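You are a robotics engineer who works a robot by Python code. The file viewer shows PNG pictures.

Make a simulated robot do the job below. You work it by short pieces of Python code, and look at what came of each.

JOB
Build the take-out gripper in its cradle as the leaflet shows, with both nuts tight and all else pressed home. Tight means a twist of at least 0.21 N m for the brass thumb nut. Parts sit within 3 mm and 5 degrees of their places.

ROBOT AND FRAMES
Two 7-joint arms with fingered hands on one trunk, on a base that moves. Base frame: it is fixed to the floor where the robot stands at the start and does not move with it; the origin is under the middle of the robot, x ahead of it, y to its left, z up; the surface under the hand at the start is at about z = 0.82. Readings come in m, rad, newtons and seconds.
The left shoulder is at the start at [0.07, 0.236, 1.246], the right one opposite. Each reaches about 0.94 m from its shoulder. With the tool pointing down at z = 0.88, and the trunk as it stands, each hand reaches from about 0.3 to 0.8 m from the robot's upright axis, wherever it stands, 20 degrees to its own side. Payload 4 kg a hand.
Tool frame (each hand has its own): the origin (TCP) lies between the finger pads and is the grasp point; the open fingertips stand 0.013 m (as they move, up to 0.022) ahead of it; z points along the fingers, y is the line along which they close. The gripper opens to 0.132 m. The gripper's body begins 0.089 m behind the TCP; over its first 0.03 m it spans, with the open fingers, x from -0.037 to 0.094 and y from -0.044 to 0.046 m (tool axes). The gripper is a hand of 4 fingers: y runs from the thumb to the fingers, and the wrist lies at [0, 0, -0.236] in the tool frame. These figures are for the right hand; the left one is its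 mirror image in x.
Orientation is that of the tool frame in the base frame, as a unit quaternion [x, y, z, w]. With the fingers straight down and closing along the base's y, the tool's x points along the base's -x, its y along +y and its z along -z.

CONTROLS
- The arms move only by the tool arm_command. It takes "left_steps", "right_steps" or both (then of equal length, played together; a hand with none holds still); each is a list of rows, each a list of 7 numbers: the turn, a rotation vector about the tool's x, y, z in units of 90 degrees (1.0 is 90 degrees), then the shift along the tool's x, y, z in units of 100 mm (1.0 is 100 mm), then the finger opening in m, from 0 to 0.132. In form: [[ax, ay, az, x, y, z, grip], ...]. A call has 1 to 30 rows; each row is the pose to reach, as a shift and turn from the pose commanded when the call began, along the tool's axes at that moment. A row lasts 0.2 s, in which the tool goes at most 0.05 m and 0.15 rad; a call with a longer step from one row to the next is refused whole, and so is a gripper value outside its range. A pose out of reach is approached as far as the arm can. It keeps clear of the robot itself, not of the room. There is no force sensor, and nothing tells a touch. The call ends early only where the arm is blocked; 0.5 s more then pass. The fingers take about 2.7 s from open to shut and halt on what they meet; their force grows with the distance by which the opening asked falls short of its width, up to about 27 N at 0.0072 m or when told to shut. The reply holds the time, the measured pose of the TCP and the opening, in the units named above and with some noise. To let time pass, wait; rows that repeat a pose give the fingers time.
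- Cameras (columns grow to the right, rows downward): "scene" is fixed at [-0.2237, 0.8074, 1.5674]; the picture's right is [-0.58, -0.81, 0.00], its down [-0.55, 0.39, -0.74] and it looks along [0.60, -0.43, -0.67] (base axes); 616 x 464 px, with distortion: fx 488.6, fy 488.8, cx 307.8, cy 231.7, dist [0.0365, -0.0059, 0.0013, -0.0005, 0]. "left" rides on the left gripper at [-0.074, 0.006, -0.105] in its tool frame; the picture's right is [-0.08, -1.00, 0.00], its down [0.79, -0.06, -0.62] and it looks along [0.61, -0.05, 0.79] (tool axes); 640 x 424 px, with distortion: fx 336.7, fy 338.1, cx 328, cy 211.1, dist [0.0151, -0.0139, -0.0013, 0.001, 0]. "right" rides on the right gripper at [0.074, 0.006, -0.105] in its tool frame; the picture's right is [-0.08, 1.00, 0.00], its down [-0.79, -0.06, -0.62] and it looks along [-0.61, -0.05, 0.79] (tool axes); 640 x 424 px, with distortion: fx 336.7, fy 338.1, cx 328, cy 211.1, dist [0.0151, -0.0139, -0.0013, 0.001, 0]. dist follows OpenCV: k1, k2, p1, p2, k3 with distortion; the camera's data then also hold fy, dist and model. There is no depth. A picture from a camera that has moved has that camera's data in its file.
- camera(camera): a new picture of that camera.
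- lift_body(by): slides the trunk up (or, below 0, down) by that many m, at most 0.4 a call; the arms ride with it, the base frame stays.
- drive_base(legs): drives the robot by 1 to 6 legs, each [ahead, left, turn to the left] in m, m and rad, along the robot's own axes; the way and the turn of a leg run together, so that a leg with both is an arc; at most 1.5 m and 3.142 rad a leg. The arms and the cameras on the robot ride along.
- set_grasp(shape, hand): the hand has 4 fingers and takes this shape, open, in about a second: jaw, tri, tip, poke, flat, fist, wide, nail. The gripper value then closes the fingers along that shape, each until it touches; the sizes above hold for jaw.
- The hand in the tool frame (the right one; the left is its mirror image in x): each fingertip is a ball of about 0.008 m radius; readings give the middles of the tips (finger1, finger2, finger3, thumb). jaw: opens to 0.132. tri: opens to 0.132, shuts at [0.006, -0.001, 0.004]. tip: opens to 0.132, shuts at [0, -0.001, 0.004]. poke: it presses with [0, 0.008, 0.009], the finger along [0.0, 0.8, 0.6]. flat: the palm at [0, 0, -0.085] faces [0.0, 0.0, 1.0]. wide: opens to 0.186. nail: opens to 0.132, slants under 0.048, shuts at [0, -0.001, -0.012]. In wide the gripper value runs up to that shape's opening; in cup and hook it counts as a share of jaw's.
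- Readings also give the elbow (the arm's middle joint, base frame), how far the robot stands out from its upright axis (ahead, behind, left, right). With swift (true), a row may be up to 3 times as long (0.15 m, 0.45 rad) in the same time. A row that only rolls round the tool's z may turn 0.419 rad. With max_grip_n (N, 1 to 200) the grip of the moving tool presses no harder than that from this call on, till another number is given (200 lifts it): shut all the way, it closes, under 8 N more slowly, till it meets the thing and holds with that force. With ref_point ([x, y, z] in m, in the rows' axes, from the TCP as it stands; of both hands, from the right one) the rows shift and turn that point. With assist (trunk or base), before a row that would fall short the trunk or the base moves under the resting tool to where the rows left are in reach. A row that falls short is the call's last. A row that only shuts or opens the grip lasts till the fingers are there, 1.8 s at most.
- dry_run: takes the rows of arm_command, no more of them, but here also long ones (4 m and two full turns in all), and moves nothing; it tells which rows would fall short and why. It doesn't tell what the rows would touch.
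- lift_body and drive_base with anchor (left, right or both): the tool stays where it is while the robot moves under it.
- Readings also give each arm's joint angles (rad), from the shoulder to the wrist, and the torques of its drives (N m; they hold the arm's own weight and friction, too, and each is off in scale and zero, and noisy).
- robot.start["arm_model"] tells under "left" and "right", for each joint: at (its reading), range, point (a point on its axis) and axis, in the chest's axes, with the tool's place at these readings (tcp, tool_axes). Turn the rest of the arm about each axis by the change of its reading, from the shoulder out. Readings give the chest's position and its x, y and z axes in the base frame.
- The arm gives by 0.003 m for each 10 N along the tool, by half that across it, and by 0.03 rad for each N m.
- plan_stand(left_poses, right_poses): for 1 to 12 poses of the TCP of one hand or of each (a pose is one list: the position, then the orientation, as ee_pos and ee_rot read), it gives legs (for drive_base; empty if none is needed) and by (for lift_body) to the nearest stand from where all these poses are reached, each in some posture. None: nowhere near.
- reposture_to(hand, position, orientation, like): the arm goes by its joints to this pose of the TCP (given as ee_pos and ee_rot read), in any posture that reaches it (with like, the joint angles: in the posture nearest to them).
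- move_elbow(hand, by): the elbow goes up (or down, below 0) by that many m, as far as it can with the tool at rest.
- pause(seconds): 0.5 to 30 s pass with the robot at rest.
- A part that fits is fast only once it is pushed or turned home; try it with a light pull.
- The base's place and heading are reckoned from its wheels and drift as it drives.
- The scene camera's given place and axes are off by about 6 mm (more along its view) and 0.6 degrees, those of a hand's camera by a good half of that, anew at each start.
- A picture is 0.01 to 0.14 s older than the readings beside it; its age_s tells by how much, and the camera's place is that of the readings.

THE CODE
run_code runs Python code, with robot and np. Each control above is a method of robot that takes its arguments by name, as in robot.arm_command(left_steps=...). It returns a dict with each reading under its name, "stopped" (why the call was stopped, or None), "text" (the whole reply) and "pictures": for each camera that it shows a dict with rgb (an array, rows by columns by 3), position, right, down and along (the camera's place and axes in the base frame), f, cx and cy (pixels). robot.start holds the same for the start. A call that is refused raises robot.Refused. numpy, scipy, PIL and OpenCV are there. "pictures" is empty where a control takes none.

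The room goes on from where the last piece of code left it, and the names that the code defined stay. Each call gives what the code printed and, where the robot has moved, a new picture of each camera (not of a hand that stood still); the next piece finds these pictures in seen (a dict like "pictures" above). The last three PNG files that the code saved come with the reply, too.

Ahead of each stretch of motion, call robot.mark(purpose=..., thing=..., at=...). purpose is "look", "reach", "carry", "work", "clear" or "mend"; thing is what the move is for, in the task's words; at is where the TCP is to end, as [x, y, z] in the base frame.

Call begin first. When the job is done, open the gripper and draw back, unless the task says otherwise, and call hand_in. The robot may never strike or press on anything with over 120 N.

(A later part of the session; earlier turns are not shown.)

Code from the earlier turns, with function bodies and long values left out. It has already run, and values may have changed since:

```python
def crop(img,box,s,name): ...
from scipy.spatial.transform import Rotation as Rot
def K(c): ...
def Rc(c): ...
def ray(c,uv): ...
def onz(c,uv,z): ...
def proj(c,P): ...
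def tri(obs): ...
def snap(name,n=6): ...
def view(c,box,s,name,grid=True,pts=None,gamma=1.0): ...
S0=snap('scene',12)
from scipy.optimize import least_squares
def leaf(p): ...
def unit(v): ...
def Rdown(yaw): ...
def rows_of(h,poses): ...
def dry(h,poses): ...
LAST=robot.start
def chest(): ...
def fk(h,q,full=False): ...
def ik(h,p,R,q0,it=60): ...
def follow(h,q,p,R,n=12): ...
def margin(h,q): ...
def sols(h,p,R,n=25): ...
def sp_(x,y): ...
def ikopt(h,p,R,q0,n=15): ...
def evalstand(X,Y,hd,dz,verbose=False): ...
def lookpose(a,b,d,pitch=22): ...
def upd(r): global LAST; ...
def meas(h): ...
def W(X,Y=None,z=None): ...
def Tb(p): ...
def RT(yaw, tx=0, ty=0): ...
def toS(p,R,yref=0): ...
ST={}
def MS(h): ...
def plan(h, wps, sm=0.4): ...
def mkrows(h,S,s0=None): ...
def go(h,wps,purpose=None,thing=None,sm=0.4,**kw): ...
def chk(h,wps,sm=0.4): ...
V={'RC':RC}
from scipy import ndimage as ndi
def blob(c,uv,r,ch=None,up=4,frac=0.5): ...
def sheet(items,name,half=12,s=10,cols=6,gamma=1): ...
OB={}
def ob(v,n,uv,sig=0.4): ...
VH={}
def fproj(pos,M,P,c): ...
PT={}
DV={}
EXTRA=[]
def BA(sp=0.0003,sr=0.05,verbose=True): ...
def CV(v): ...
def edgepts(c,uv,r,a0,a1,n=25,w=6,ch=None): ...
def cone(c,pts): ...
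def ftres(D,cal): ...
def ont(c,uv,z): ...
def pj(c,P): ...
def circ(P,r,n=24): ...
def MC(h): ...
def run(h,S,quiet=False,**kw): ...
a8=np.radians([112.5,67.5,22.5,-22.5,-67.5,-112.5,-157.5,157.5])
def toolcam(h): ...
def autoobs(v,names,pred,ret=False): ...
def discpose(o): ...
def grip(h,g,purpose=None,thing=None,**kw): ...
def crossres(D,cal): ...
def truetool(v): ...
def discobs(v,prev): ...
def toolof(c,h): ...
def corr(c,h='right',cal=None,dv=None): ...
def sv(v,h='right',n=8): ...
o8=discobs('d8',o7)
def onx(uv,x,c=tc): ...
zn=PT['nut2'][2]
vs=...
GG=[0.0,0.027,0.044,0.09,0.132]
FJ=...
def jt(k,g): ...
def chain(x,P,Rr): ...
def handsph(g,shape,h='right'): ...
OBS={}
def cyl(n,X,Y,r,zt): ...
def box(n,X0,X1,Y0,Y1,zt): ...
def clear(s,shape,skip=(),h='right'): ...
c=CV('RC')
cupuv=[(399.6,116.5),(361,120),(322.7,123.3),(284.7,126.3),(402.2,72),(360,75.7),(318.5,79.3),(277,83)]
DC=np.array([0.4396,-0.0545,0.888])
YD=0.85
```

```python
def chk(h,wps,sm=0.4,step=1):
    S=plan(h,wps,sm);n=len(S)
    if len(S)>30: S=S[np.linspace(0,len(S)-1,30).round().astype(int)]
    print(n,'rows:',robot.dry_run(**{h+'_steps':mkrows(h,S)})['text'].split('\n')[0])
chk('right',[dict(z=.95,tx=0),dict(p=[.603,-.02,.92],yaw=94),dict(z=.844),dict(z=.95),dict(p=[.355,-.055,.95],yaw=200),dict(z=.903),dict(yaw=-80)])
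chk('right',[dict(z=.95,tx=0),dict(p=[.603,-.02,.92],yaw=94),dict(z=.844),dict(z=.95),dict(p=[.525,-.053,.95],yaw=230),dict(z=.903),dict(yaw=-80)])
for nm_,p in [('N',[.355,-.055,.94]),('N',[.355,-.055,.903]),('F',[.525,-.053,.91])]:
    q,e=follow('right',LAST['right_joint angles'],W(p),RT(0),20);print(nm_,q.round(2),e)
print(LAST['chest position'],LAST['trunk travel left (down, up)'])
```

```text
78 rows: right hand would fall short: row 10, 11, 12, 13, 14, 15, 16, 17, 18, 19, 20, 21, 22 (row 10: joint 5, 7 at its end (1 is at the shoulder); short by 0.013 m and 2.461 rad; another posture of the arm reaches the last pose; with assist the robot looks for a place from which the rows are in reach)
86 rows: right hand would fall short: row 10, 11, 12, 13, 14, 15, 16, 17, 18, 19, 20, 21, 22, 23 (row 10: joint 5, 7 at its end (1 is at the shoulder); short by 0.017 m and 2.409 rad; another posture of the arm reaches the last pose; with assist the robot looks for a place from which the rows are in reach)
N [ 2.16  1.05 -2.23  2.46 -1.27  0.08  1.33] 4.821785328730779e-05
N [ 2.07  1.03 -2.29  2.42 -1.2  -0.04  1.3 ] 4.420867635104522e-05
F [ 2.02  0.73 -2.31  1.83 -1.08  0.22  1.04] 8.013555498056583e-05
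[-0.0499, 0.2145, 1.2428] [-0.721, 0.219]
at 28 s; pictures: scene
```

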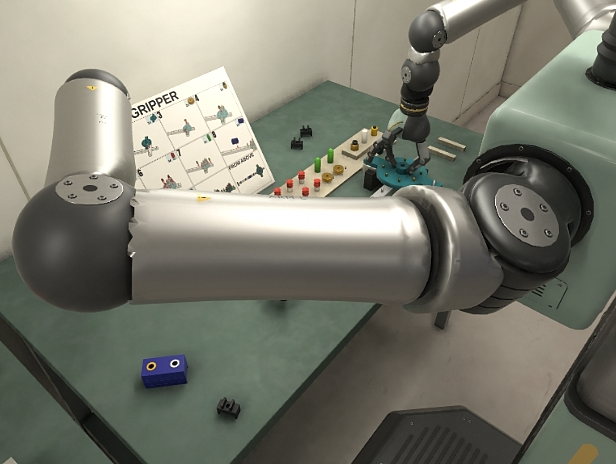

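```python
def mkrows(h,S,s0=None):
    s0=ST[h] if s0 is None else s0;p0=W(s0[:3]);R0_=RT(*s0[3:6]);rows=[];prev=np.zeros(3)
    for s in S:
        rv=(R0_.inv()*RT(*s[3:6])).as_rotvec();a=np.linalg.norm(rv)
        if a>1e-9: rv=min([rv+k*2*np.pi*rv/a for k in (-1,0,1)],key=lambda x:np.linalg.norm(x-prev))
        prev=rv
        rows.append([float(x) for x in np.r_[rv/(np.pi/2),R0_.inv().apply(W(s[:3])-p0)/0.1,np.clip(s[6],0,0.132)]])
    return rows
chk('right',[dict(z=.95,tx=0),dict(p=[.603,-.02,.92],yaw=94),dict(z=.844),dict(z=.94),dict(p=[.355,-.055,.94],yaw=200),dict(z=.903),dict(yaw=-80)])
chk('right',[dict(z=.95,tx=0),dict(p=[.603,-.02,.92],yaw=94),dict(z=.844),dict(z=.95),dict(p=[.525,-.053,.95],yaw=220),dict(z=.903),dict(yaw=-80)])
```

```text
78 rows: every row is in reach
83 rows: every row is in reach
at 28 s; pictures: scene
```

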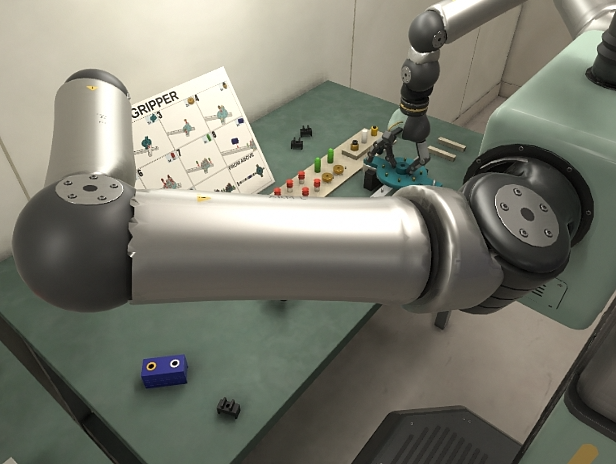

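```python
r=go('right',[dict(g=0.040,dz=0.003),dict(z=0.925,g=0.055,tx=0,v=0.1),dict(z=0.95,X=0.45,g=0.07,v=0.12)],'clear','teal disc')
print(r['right_fingertips'])
sv('e1')
robot.mark(purpose='reach',thing='brass thumb nut',at=[float(x) for x in W(PT['nut2'])])
r=upd(robot.set_grasp(shape='jaw',hand='right'));ST['right'][6]=0.132
view(V['e1'],(60,0,640,280),2.7,'a.png',gamma=.8)
```

```text
t 30.1 cmd [  0.45    -0.0519   0.95   -88.5      0.       0.       0.07  ] | err rd [ 0.2 -0.3  1. ] [-0.24  0.39 -0.13] cam [1.1 1.3 0.7] [-0.36  0.4  -0.05] w 0.0611 
    q [ 2.1   0.93 -2.16  2.15 -1.27  0.16  2.71] tau [16.67 -5.96  7.5  -1.24  0.01 -0.47  0.29]
[[0.0229, 0.1027, -0.0123], [0.0005, 0.0389, 0.0053], [-0.023, 0.102, -0.0113], [0.0, -0.0399, 0.0029]]
at 31 s; pictures: scene, right, a.png
```

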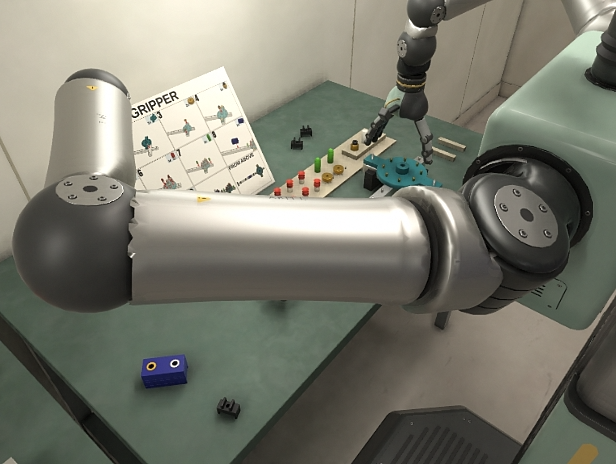

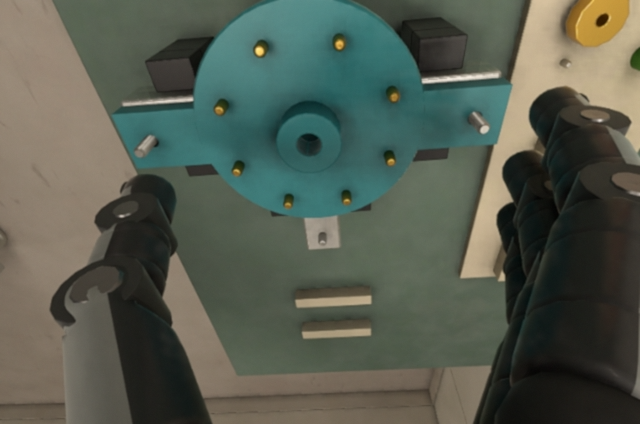

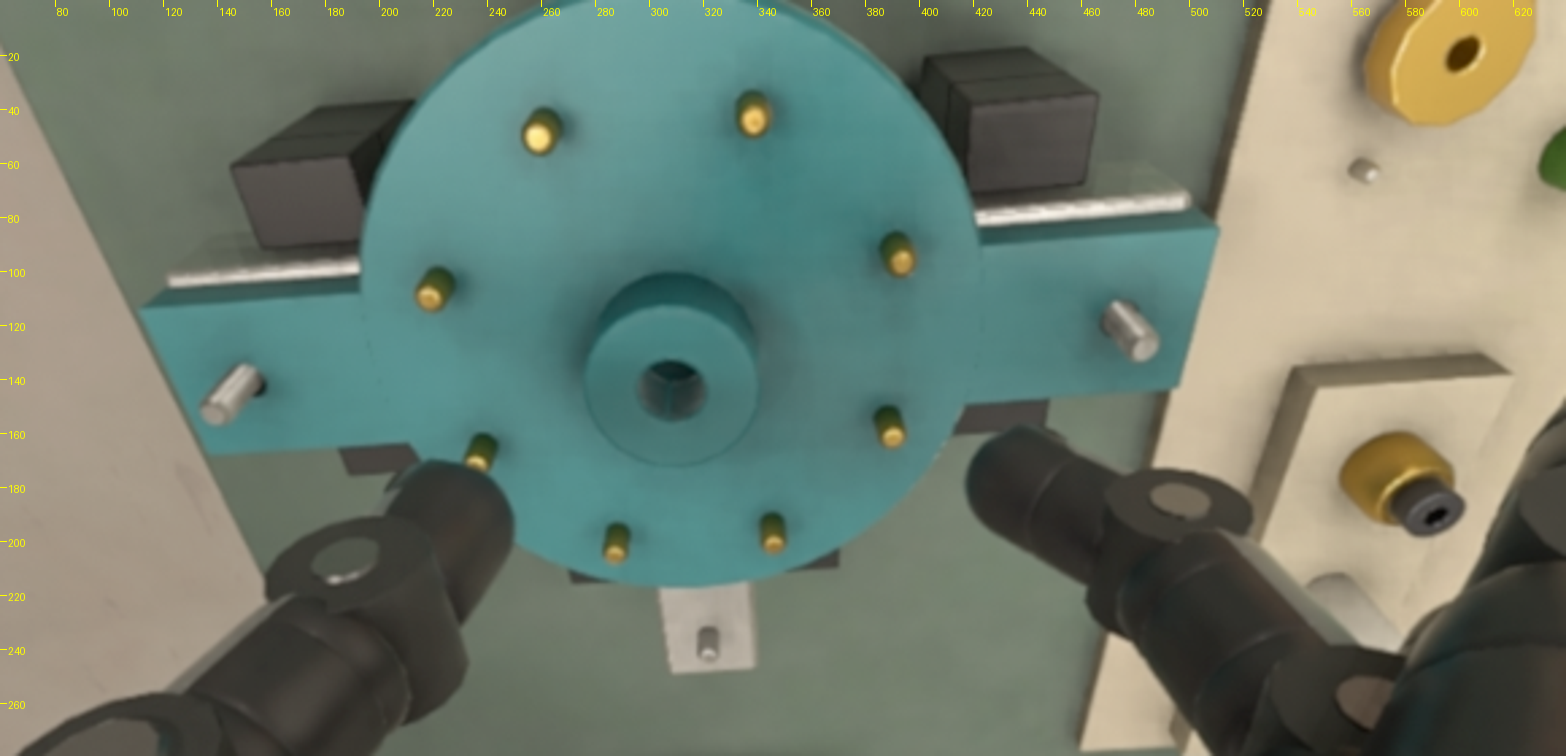

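```python
_plan=plan
def plan(h,wps,sm=0.4): return _plan(h,[dict(w,gw=w.get('gw',1.2)) for w in wps],sm)
r=go('right',[dict(p=[0.575,-0.026,0.935],yaw=60,g=0.04),dict(p=[0.603,-0.0207,0.895],yaw=94,g=0.036)],'reach','brass thumb nut')
print(r['right_fingertips'])
sv('n1');view(V['n1'],(0,0,640,424),2.5,'a.png',gamma=.8,pts=pj(corr(V['n1']),np.array([PT[n] for n in ['nut2','nut1','studF','tpin','cup7','cup6','cup3','cup2']])))
```

```text
t 36.4 cmd [ 0.603  -0.0207  0.895  94.      0.      0.      0.036 ] | err rd [1.  1.1 1.7] [ 0.06 -0.18 -0.15] cam [1.5 0.8 1.7] [-0.11 -0.33 -0.17] w 0.0373 
    q [ 1.89  0.53 -2.23  1.49 -1.1   0.31 -0.7 ] tau [23.33 -1.71  7.65 -2.05 -0.01 -0.37  0.12]
[[0.0229, 0.0265, 0.0049], [0.0001, 0.0256, 0.0049], [-0.0224, 0.0259, 0.0051], [-0.0002, -0.0273, 0.0033]]
at 36 s; pictures: scene, right, a.png
```

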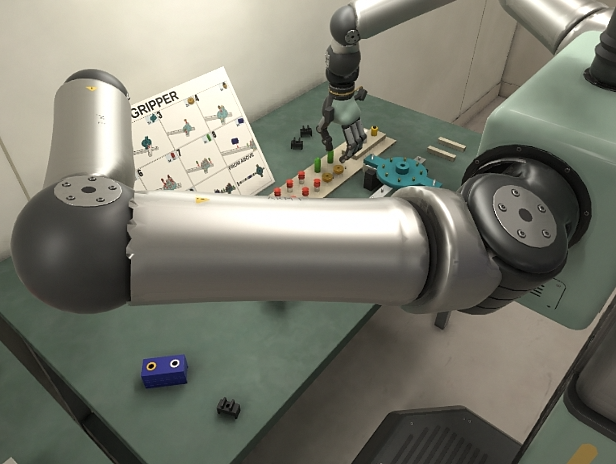

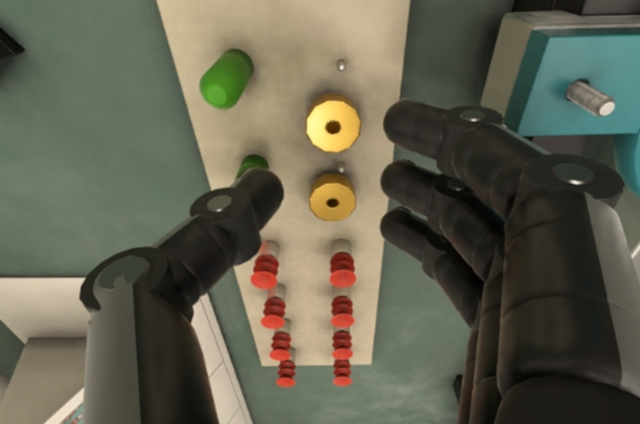

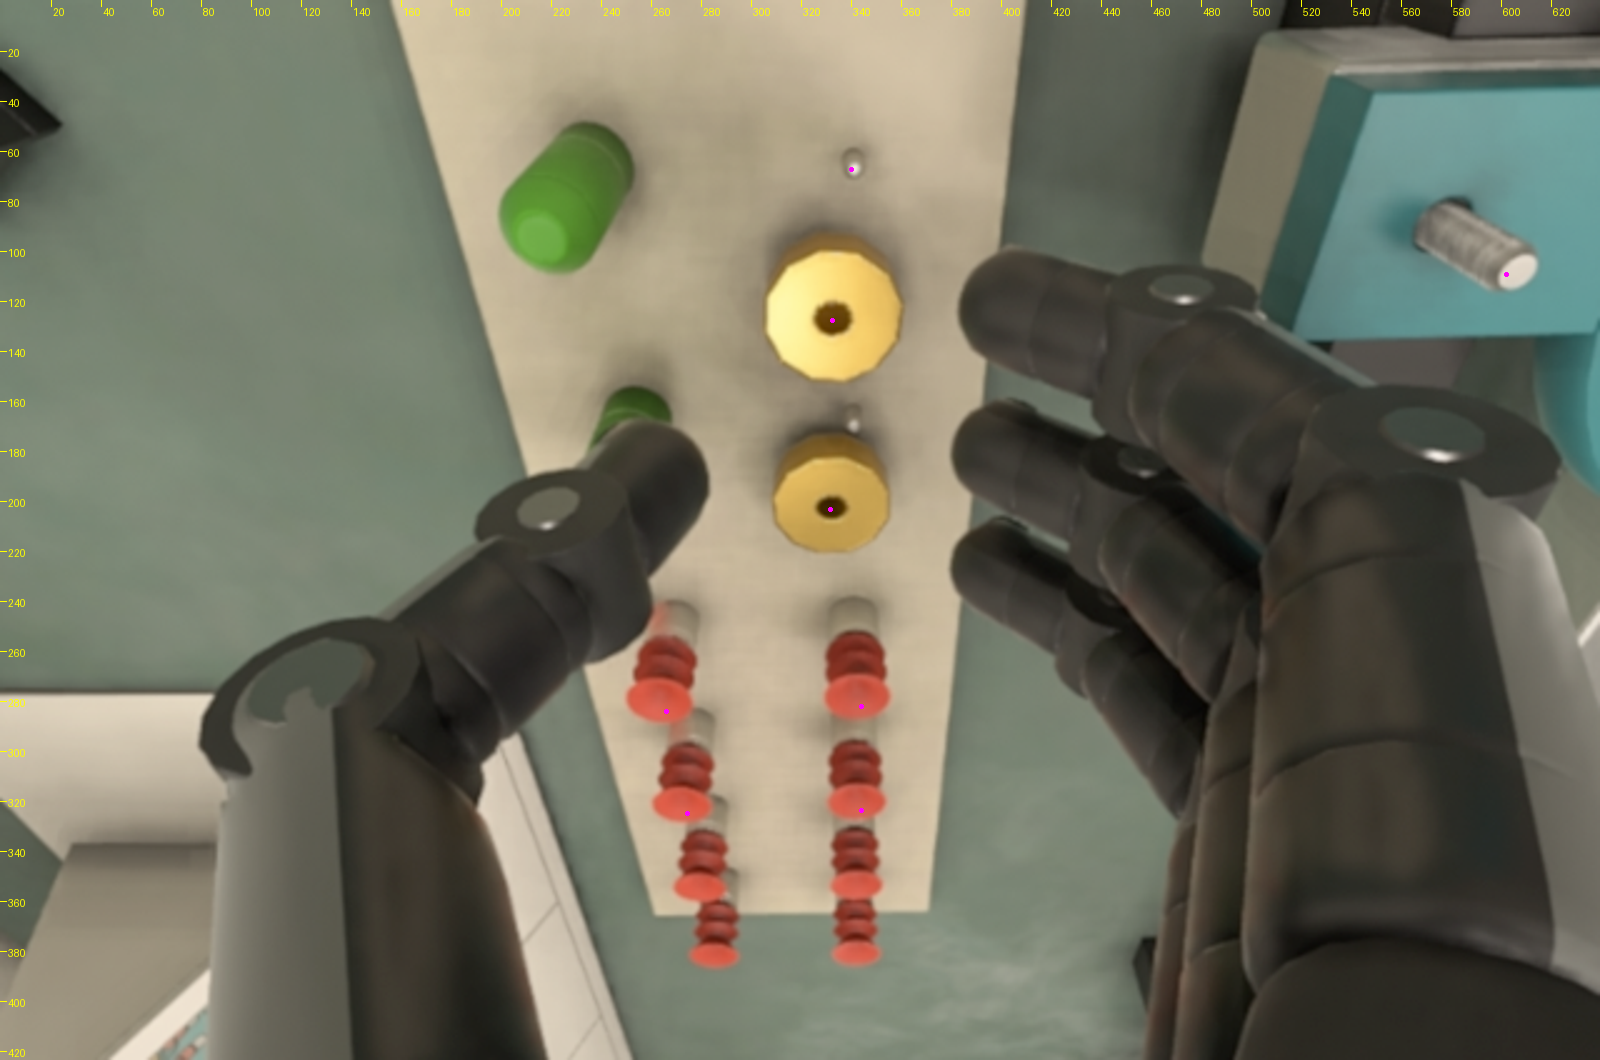

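```python
n1=V['n1'];e1=V['e1']
ob('n1','nut2',blob(n1,(332.7,126),7));ob('n1','nut1',blob(n1,(332,201.5),5));ob('RC','nut1',blob(V['RC'],(237,87),3));ob('n1','tpin',(340.6,66.6),.6)
ob('n1','studF',blob(n1,(606,107.3),6.5));ob('e1','studF',(482.7,127.3),.5);ob('e1','nut2',blob(e1,(601.3,19),6));ob('e1','tpin',(566.6,63.6),.6);ob('e1','b1',(590.7,189.6),.5)
ob('e1','bN',(144.7,60.6),.5);ob('e1','bF',(466.3,33.6),.5);ob('e1','rk1',(620,137.7),.7);ob('e1','rk2',(544.5,142.3),.6)
ob('e1','studN',(138.7,151),.5);ob('d8','studN',(113.7,213),.7)
ob('e1','peg7',(321.9,240.8),.5);ob('d1','peg7',(341.8,236.6),.5);ob('d8','peg7',(341.3,294.5),1.0)
for i,uv in enumerate([(258.6,50),(338.7,44),(393.3,96),(390,160.5),(346,200),(287.5,204),None,(218.3,109)]):
    if uv: ob('e1','P%d'%i,blob(e1,uv,4,[1,0,0]),.5)
    if 'dp%d'%i in o8: ob('d8','P%d'%i,o8['dp%d'%i],.5)
for i,uv in zip([3,2,1,0,7,6,5,4],[(262.7,279),(271.7,320.7),(279,353.5),(284.7,381),(342,277.5),(341.8,319.3),(341.7,352.7),(341.5,380)]):
    ob('n1','cup%d'%i,uv,.5);ob('RC','cup%d'%i,cupuv[i],.5)
ob('n1','g2',(215.3,94.3),.6);ob('RC','g2',(182.4,138.2),.6)
def studres(D,cal): return np.r_[(D['studN']-D['studF']-(D['sNb']-D['sFb']))/.0002]
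EXTRA[:]=[ftres,crossres,studres]
for k in [('d5','sNb'),('d5','sFb')]: OB[k]=(OB[k][0],3)
for n in BA(sp=.0004,sr=.07):
    if n[0]!='d': print(n,PT[n])
sheet([(v+' '+n,V[v],uv) for (v,n),(uv,s) in OB.items() if v in('e1','n1','d8') and n[0] not in 'P'],'a.png',half=12,s=7,cols=8)
```

```text
right cal mm [-1.76 -2.16  2.71] deg [-0.16 -0.29  0.  ] sd [0.35 0.37 0.5 ] [0.09 0.09 0.09]
left cal mm [-0. -0. -0.] deg [ 0. -0.  0.] sd [3. 3. 3.] [0.35 0.35 0.35]
RC rms 0.19 dv [0.03 0.01 0.16] [ 0.01 -0.03 -0.07] []
d1 rms 0.24 dv [ 0.38 -0.35  0.24] [-0.02 -0.06 -0.03] []
d2 rms 0.12 dv [ 0.35 -0.27 -0.07] [-0.01 -0.01 -0.  ] []
d3 rms 0.12 dv [-0.58  0.21  0.07] [0. 0. 0.] []
d5 rms 0.85 dv [ 0.13 -0.05 -0.48] [0.   0.   0.03] [('sNb', [2.2, 0.2]), ('sFb', [-2.1, 0.5])]
d6 rms 0.29 dv [-0.76  0.09 -0.06] [-0.    0.05  0.01] []
d8 rms 0.29 dv [0.41 0.08 0.33] [-0.01  0.02  0.01] []
e1 rms 0.28 dv [ 0.25 -0.15  0.6 ] [ 0.01 -0.02  0.03] []
n1 rms 0.12 dv [ 0.1   0.11 -1.16] [-0.02 -0.01  0.05] []
nut2 [ 0.6032 -0.0216  0.8424]
b1 [ 0.6247 -0.1207  0.866 ]
studF [ 0.5243 -0.0533  0.902 ]
cF1 [ 0.5384 -0.0355  0.8751]
rk1 [ 0.6488 -0.0958  0.8418]
rk2 [ 0.6004 -0.0979  0.8389]
tpin [ 0.5994 -0.0472  0.8335]
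studN [ 0.3545 -0.056   0.9013]
cN1 [ 0.3404 -0.0398  0.8749]
bN [ 0.358  -0.0214  0.8695]
bF [ 0.52   -0.0186  0.8695]
sNb [ 0.3545 -0.056   0.8747]
sFb [ 0.5243 -0.0532  0.8753]
nut1 [0.6035 0.0245 0.8423]
peg7 [ 0.4406 -0.1458  0.8771]
P0 [ 0.4213 -0.0152  0.8923]
P1 [ 0.4566 -0.0141  0.8943]
P2 [ 0.4817 -0.0382  0.895 ]
P4 [ 0.4579 -0.0993  0.8933]
P5 [ 0.4229 -0.099   0.8948]
P7 [ 0.3972 -0.0398  0.8942]
cup3 [0.6476 0.0736 0.8564]
cup2 [0.6468 0.1186 0.8564]
cup1 [0.646  0.1633 0.8562]
cup0 [0.645  0.2077 0.8568]
cup7 [0.5974 0.0727 0.8566]
cup6 [0.5968 0.1179 0.8562]
cup5 [0.5961 0.1625 0.8565]
cup4 [0.5954 0.2072 0.8567]
g2 [ 0.6493 -0.0463  0.8666]
at 36 s; pictures: a.png
```

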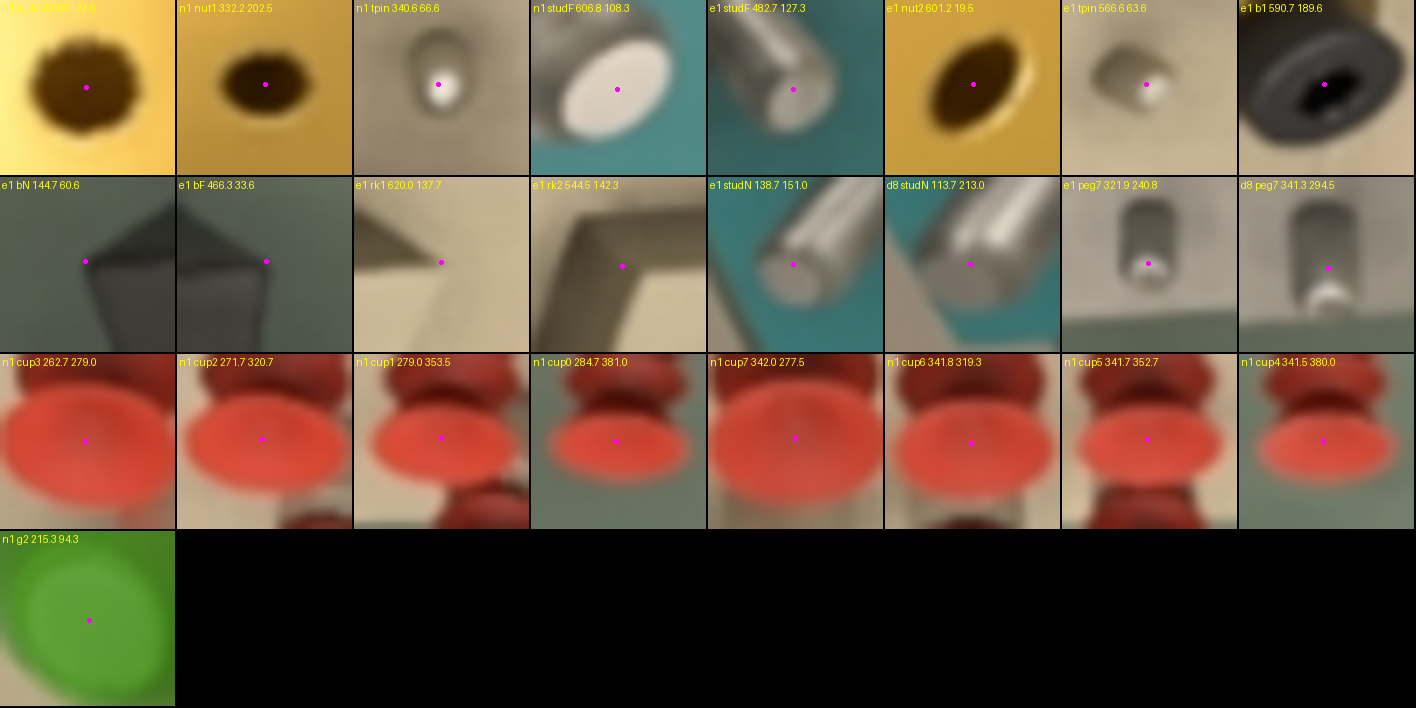

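```python
ob('d8','peg7',(341.4,298.8),.6);ob('e1','peg7',(321.9,241.5),.5);ob('e1','rk2',(547.4,143.2),.6);ob('n1','tpin',(341.3,67.2),.6);ob('e1','tpin',(567.4,64.3),.6);ob('e1','b1',(591.2,190.4),.5);ob('n1','g2',(216.1,94.9),.6);ob('d8','studN',(113.4,215),.7);ob('e1','studN',(138.5,152.3),.5);ob('e1','studF',(483.3,128.2),.5)
for i in range(8): ob('n1','cup%d'%i,OB[('n1','cup%d'%i)][0]+[.4,.6],.5)
BA(sp=.0004,sr=.07)
def off(v):
    o=toS(*truetool(v),V[v]['cmd'][3])-V[v]['cmd'][:6];print('true-cmd',(o[:3]*1e3).round(2),o[3:].round(2));return o
o=off('n1');print(PT['nut2'],PT['nut1'],PT['studF'],PT['studN'],PT['peg7'])
r=go('right',[dict(X=PT['nut2'][0]-o[0],Y=PT['nut2'][1]-o[1],z=0.868,g=0.035,v=0.08),dict(z=0.8432-o[2],v=0.05)],'reach','brass thumb nut')
sv('n2');view(V['n2'],(160,60,560,300),4,'a.png',gamma=.7)
```

```text
right cal mm [-1.74 -2.13  2.67] deg [-0.16 -0.29  0.01] sd [0.35 0.37 0.5 ] [0.09 0.09 0.09]
left cal mm [-0.  0. -0.] deg [0. 0. 0.] sd [3. 3. 3.] [0.35 0.35 0.35]
RC rms 0.18 dv [ 0.04 -0.01  0.18] [-0.   -0.03 -0.07] []
d1 rms 0.19 dv [ 0.37 -0.39  0.33] [-0.02 -0.07 -0.02] []
d2 rms 0.12 dv [ 0.37 -0.27 -0.06] [-0.01 -0.01 -0.  ] []
d3 rms 0.12 dv [-0.56  0.2   0.11] [0. 0. 0.] []
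d5 rms 0.83 dv [ 0.09 -0.01 -0.44] [ 0.   -0.    0.03] [('sNb', [2.1, 0.5]), ('sFb', [-2.0, 0.7])]
d6 rms 0.26 dv [-0.78  0.14  0.  ] [-0.    0.05  0.01] []
d8 rms 0.21 dv [0.33 0.23 0.09] [0.   0.01 0.01] []
e1 rms 0.19 dv [ 0.15 -0.05  0.3 ] [ 0.02 -0.    0.01] []
n1 rms 0.1 dv [ 0.08  0.11 -1.  ] [-0.02 -0.    0.04] []
true-cmd [1.36 1.03 0.69] [ 0.02 -0.25 -0.18]
[ 0.6032 -0.0215  0.8424] [0.6034 0.0245 0.8424] [ 0.5243 -0.0533  0.9022] [ 0.3545 -0.056   0.9017] [ 0.4407 -0.1387  0.8849]
t 38.0 cmd [ 0.6018 -0.0225  0.8425 94.      0.      0.      0.035 ] | err rd [1.1 0.4 0.1] [-0.2  -0.25 -0.06] cam [ 2.8 -0.5  0.9] [-0.18 -0.25 -0.01] w 0.0353 
    q [ 1.76  0.54 -2.18  1.43 -1.08  0.23 -0.73] tau [23.61 -1.83  7.82 -1.68 -0.03 -0.34  0.12]
at 38 s; pictures: scene, right, a.png
```

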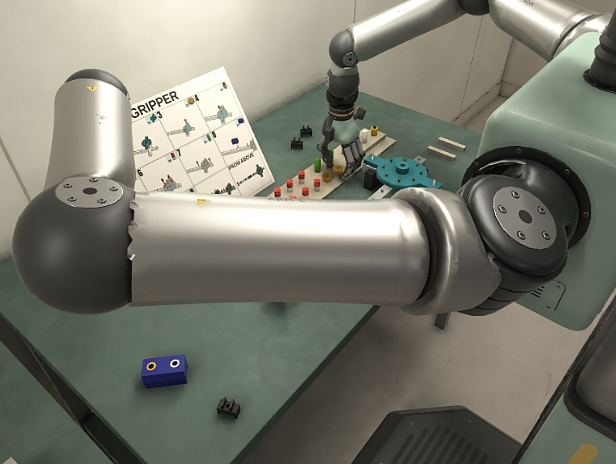

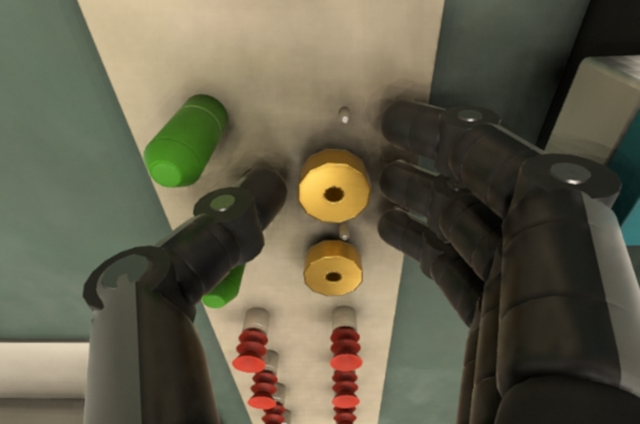

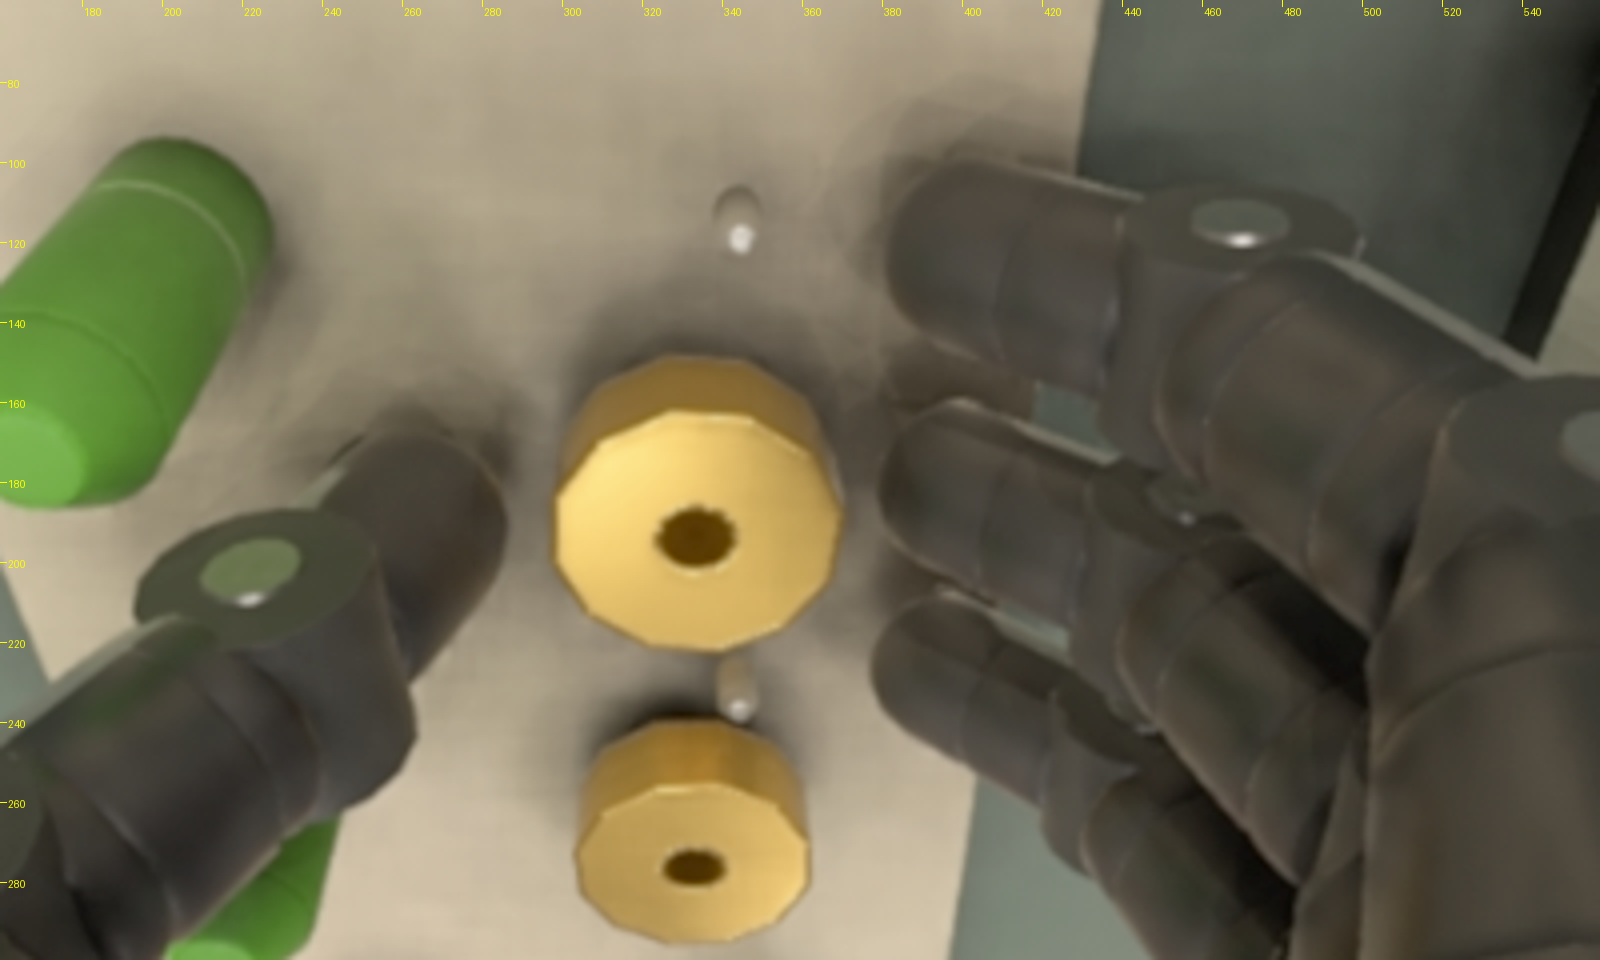

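```python
r=grip('right',0.018,max_grip_n=12);print(r['right_fingertips'])
sv('n3')
assert r['right_gripper_width']>0.021
r=go('right',[dict(dz=0.012,v=0.05),dict(z=0.90,v=0.12),dict(z=0.935,X=0.58,Y=-0.03,yaw=110),dict(X=0.5235,Y=-0.054,z=0.935,yaw=180)],'carry','brass thumb nut');print(r['right_fingertips'])
sv('n4');view(V['n3'],(160,60,560,300),3,'a.png',gamma=.7);view(V['n4'],(160,20,560,300),4,'b.png',gamma=.7)
```

```text
t 39.1 cmd [ 0.6018 -0.0225  0.8425 94.      0.      0.      0.018 ] | err rd [1.3 0.6 0.5] [-0.2  -0.25 -0.06] cam [ 3.1 -0.3  1.4] [-0.19 -0.21 -0.  ] w 0.0221 
    q [ 1.76  0.54 -2.18  1.43 -1.08  0.23 -0.73] tau [22.81 -1.63  7.17 -0.95 -0.05 -0.32  0.18]
[[0.0224, 0.0158, 0.0044], [0.0005, 0.0219, 0.0059], [-0.0235, 0.0143, 0.0039], [0.0004, -0.0179, 0.0022]]
t 42.8 cmd [  0.5235  -0.054    0.935  180.       0.       0.       0.018 ] | err rd [ 0.9 -0.2  1. ] [-0.18  0.31 -0.27] cam [3.4 1.  0.8] [-0.23  0.27 -0.16] w 0.0191 
    q [ 2.04  0.78 -2.22  1.86 -1.19  0.22 -2.11] tau [19.81 -4.28  8.64 -1.95 -0.2  -0.31  0.22]
[[0.0228, 0.0144, 0.0042], [0.0005, 0.0219, 0.0059], [-0.0239, 0.0136, 0.0041], [0.0, -0.0188, 0.0038]]
at 43 s; pictures: scene, right, a.png, b.png
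```

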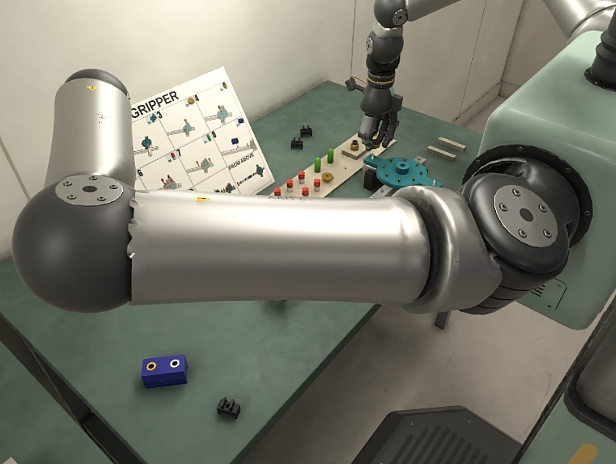

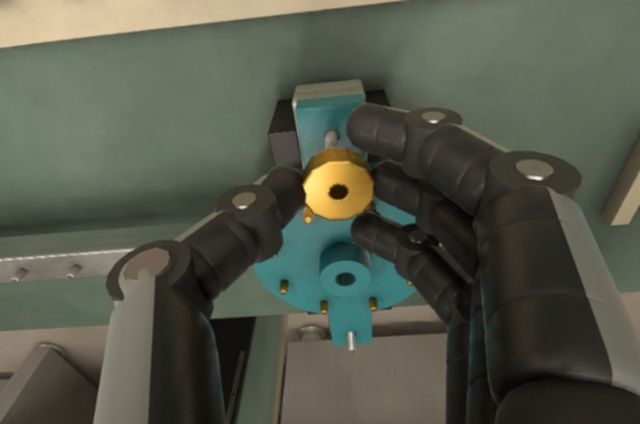

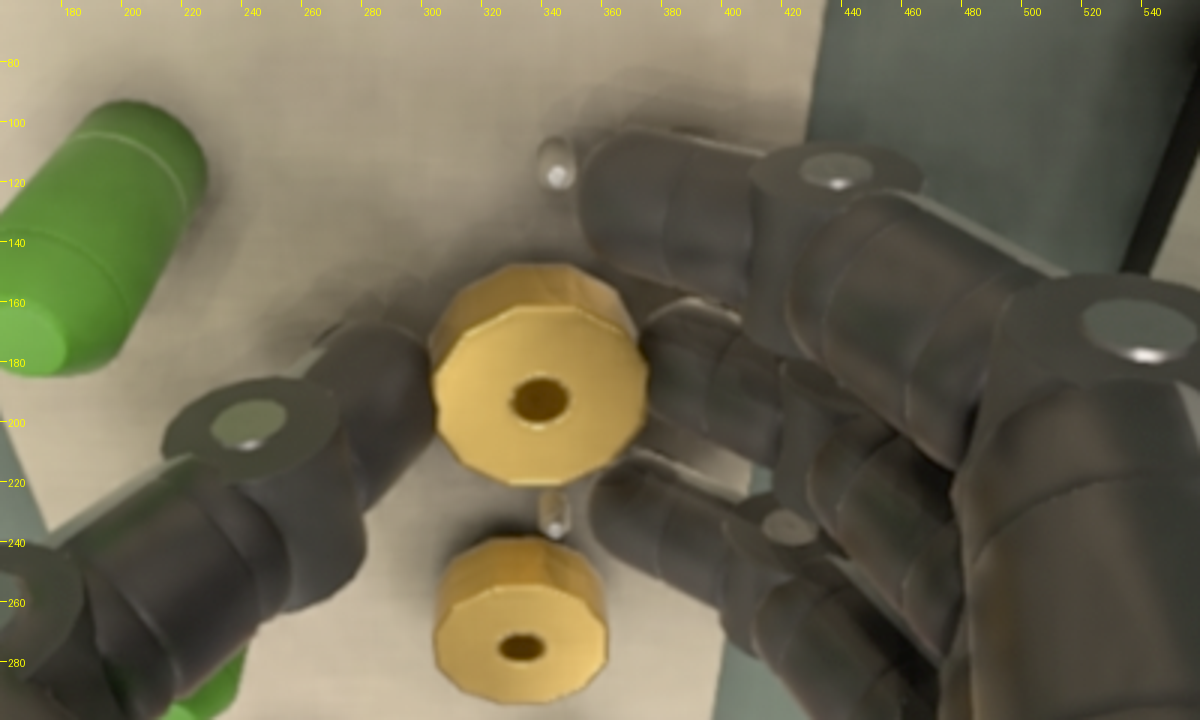

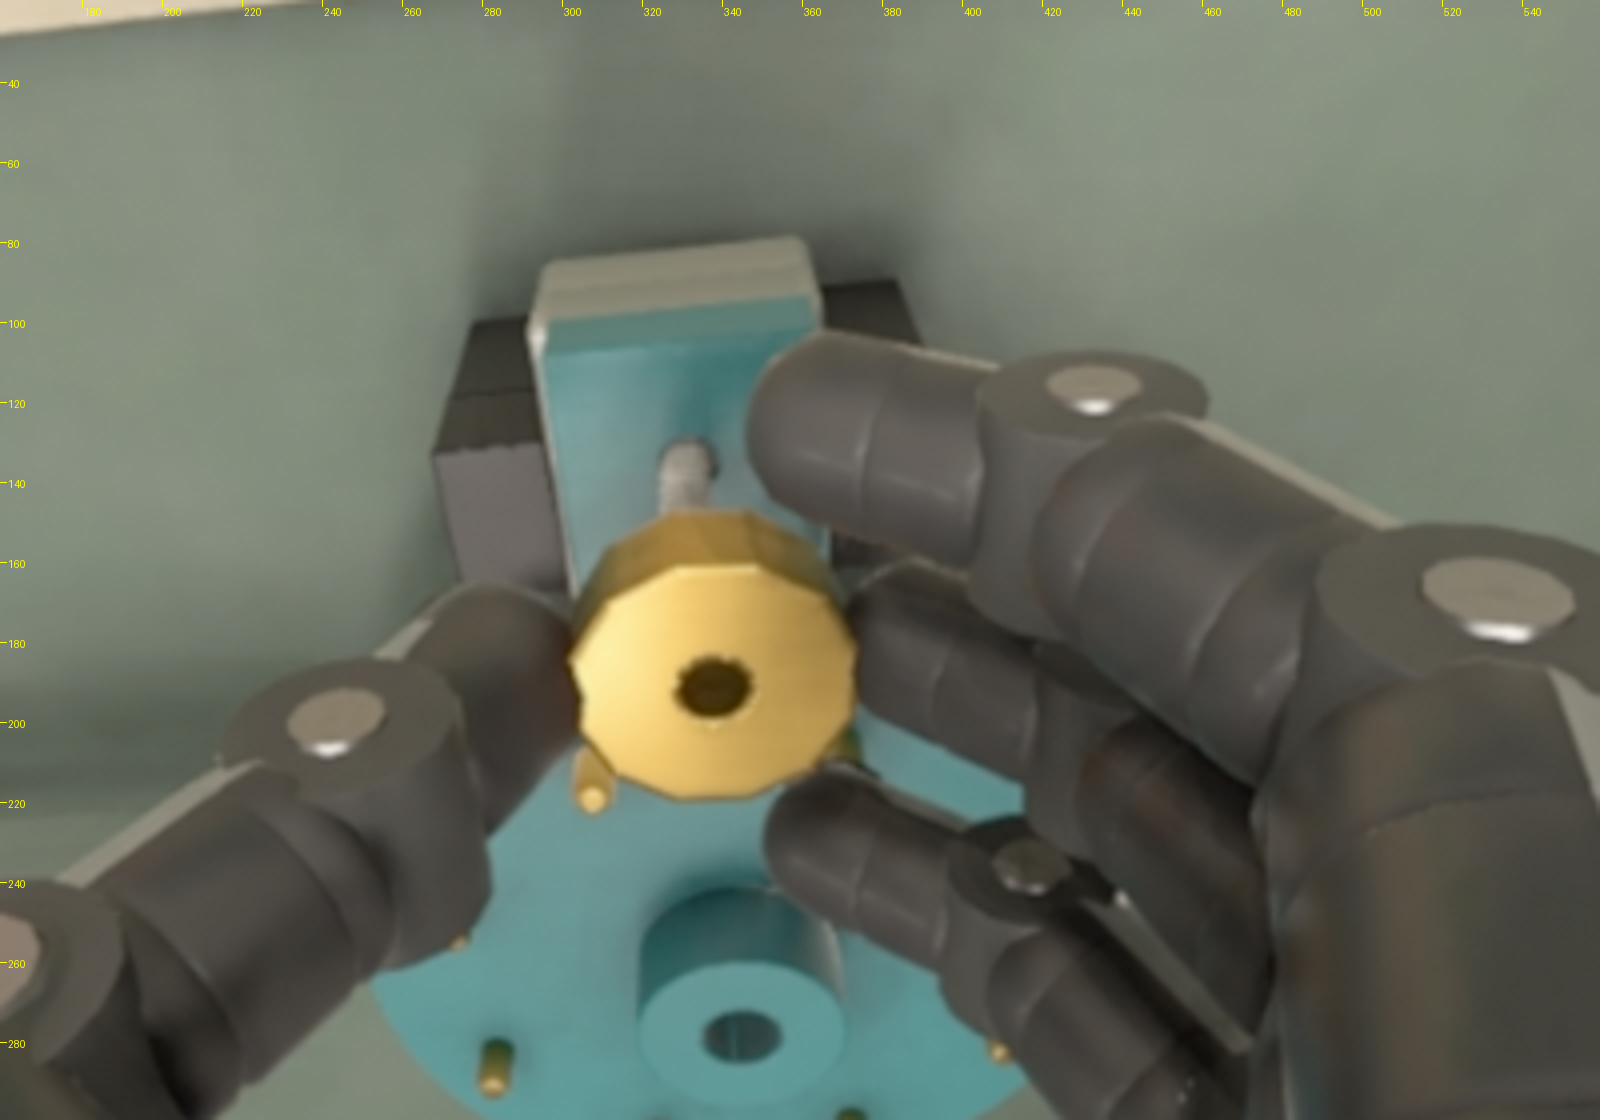

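```python
def edgesearch(img,p,nrm,w=3.0,sig=0.6,ch=None):
    t=np.arange(-w-1,w+1.01,0.1);xs=p[:,0,None]+t*nrm[:,0,None];ys=p[:,1,None]+t*nrm[:,1,None]
    pr=np.stack([ndi.map_coordinates(img[:,:,k].astype(float),[ys,xs],order=1,mode='nearest') for k in range(3)],2)
    if ch is not None: pr=(pr@np.array(ch,float))[:,:,None]
    d=np.linalg.norm(ndi.gaussian_filter1d(pr,sig*10,axis=1,order=1,mode='nearest'),axis=2)*10;d[:,np.abs(t)>w]=0
    i=d.argmax(1);return t[i],d.max(1)
def fitedges(c,model,x0,sig0,ws=(4,2.5,1.5,1.5),minstr=4,ch=None,show=None):
    # model(x)-> (points Nx3, tangents Nx3) in the frame of camera dict c
    x=np.array(x0,float);x0=x.copy();sig0=np.array(sig0,float)
    for w in ws:
        P,T=model(x);p=proj(c,P);t=proj(c,P+1e-4*T)-p;t/=np.linalg.norm(t,axis=1)[:,None];n=np.c_[t[:,1],-t[:,0]]
        s,st=edgesearch(c['rgb'],p,n,w,ch=ch);q=p+n*s[:,None];ok=(st>minstr)&(np.abs(s)<w-.05)
        r=least_squares(lambda z:np.r_[(((proj(c,model(x0+z*sig0)[0])-q)*n).sum(1)/0.35)[ok],z],(x-x0)/sig0,loss='cauchy',f_scale=1.5,diff_step=None)
        x=x0+r.x*sig0
    e=r.fun[:ok.sum()]*.35;sd=np.sqrt(np.diag(np.linalg.inv(r.jac.T@r.jac)))*sig0
    if show:
        p=proj(c,model(x)[0]);lo=p.min(0)-15;hi=p.max(0)+15;view(c,(*lo,*hi),min(10,1000/(hi-lo).max()),show,pts=p,gamma=.7)
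    return x,sd,np.median(np.abs(e)),ok.mean()
def tcam(v):
    c=toolcam(VH.get(v,'right'));c['rgb']=V[v]['rgb'];return c
def nutmodel(x):
    R=Rot.from_rotvec([x[3],x[4],0]);a=x[5]+np.arange(13)*np.pi/6;Vv=np.c_[np.cos(a),np.sin(a),0*a]*x[7];P=[];T=[]
    for k in range(12):
        for s in(.25,.5,.75):
            P.append(Vv[k]*(1-s)+Vv[k+1]*s);T.append(unit(Vv[k+1]-Vv[k]))
            if k in (10,11,0): P.append(P[-1]+[0,0,x[6]]);T.append(T[-1])
    return R.apply(P)+x[:3],R.apply(T)
for v,y,a in [('n2',0,10),('n3',.002,20),('n4',.0015,20)]:
    x,sd,e,ok=fitedges(tcam(v),nutmodel,[0.0,y,0.0,0,0,np.radians(a),.010,.014],[.002,.002,.002,.05,.05,.2,.0005,.0002],show='a.png' if v=='n2' else 'b.png')
    print(v,(x[:3]*1e3).round(2),np.degrees(x[3:6]).round(1),(x[6:]*1e3).round(2),'sd',(sd[:3]*1e3).round(2),np.degrees(sd[3:5]).round(1),e,ok)
```

```text
n2 [-0.95  0.57  0.64] [ 0.2 -2.2 16.5] [11.6 13.5] sd [1.28 0.08 1.79] [0.7 0.7] 0.3324186704321486 1.0
n3 [-0.77  2.88  0.73] [ 3.1 -2.2 20.7] [11.45 13.5 ] sd [1.27 0.05 1.79] [0.5 0.6] 0.18657016714169253 1.0
n4 [-0.99  2.21  2.07] [ 1.3  0.3 18.6] [ 9.85 13.55] sd [1.67 0.06 2.37] [0.5 0.5] 0.10888866942763609 0.9555555555555556
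at 43 s; pictures: a.png, b.png
```

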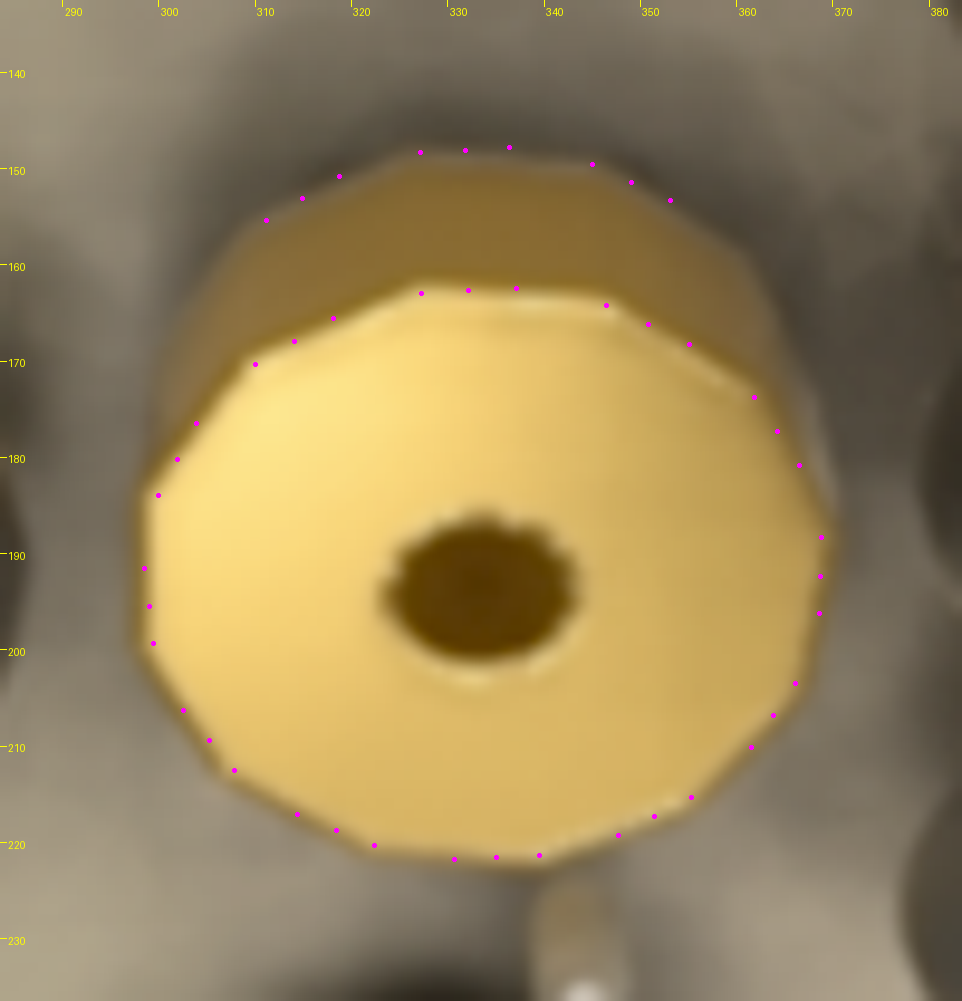

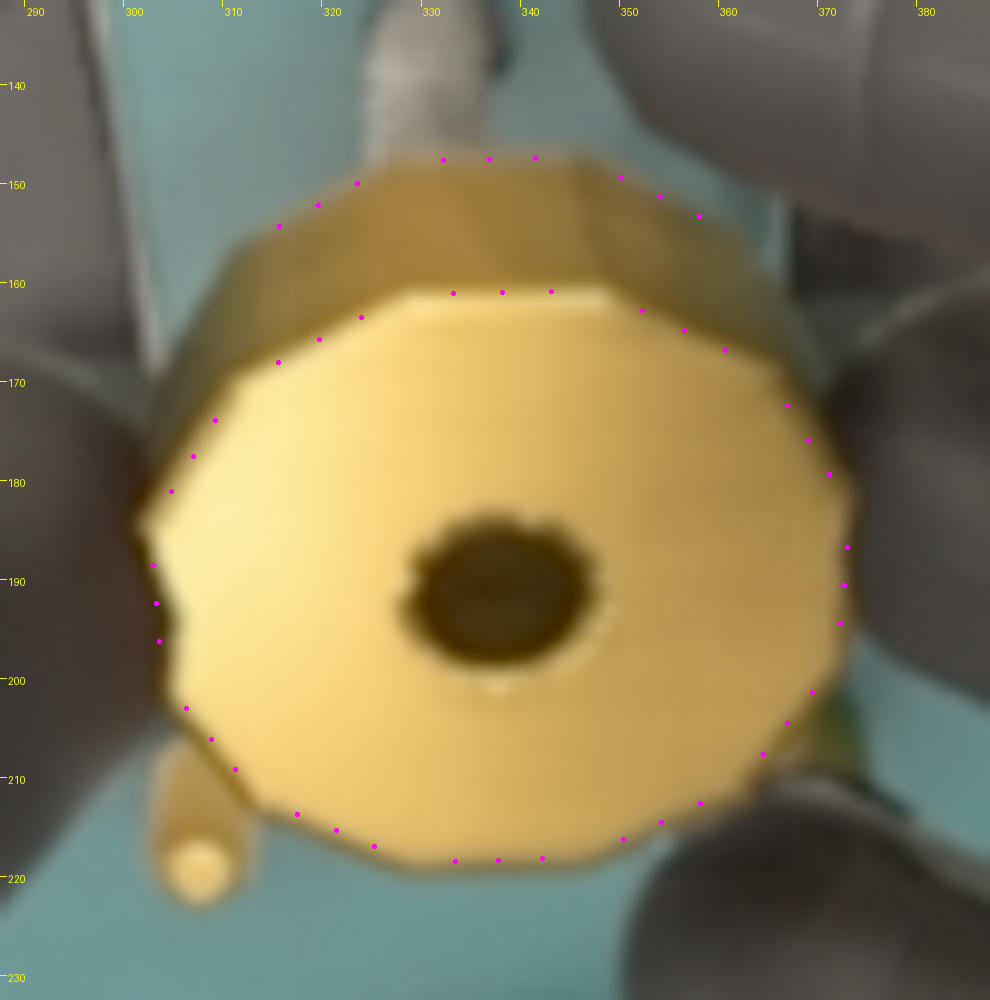

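```python
def reg(v,obs,sp=.0006,sr=.1,verbose=True):
    # obs: list of (point in table frame, uv, sigma px); stores the view's pose correction
    h=VH.get(v,'right');P=W(np.array([o[0] for o in obs]));uv=np.array([o[1] for o in obs]);sg=np.array([o[2] for o in obs])[:,None]
    s=np.r_[[sp]*3,[np.radians(sr)]*3]
    r=least_squares(lambda z:np.r_[((proj(corr(V[v],h,dv=z*s),P)-uv)/sg).ravel(),z],np.zeros(6),loss='soft_l1',f_scale=2)
    DV[v]=r.x*s
    if verbose: print(v,'dv',(DV[v][:3]*1e3).round(2),np.degrees(DV[v][3:]).round(2),'res',(r.fun[:-6].reshape(-1,2)*sg).round(1).tolist())
def intool(v,P):
    p,R=truetool(v);return R.inv().apply(W(P)-p)
def inworld(v,q):
    p,R=truetool(v);return Tb(p+R.apply(q))
n2=V['n2']
for n,uv,r_ in [('nut2',(333,194),9),('nut1',(333,276),6)]: ob('n2',n,blob(n2,uv,r_))
ob('n2','tpin',(344.5,118.7),.6);ob('n2','cup7',(345.5,362.8),.8);ob('n2','cup3',(249.5,364.3),.8);ob('n2','g2',(166.8,174.5),1)
n4=V['n4']
ob('n4','P2',(307.6,219.5),.4);ob('n4','P0',blob(n4,(282.7,290.3),3,[1,0,0]),.5);ob('n4','P4',blob(n4,(409.2,282.5),2.5,[1,0,0]),1);ob('n4','bF',(267.3,132.5),.6);ob('n4','H',blob(n4,(344.7,278.7),8),.5);ob('e1','H',blob(e1,(308.7,144),12.5),.7)
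sheet([(v+' '+n,V[v],uv) for (v,n),(uv,s) in OB.items() if v in('n2','n4') or n=='H']+[('studN',n4,(351,347)),('P7',n4,(324,309)),('P6',n4,(373.5,307))],'a.png',half=14,s=7,cols=8)
```

```text
at 43 s; pictures: a.png
```

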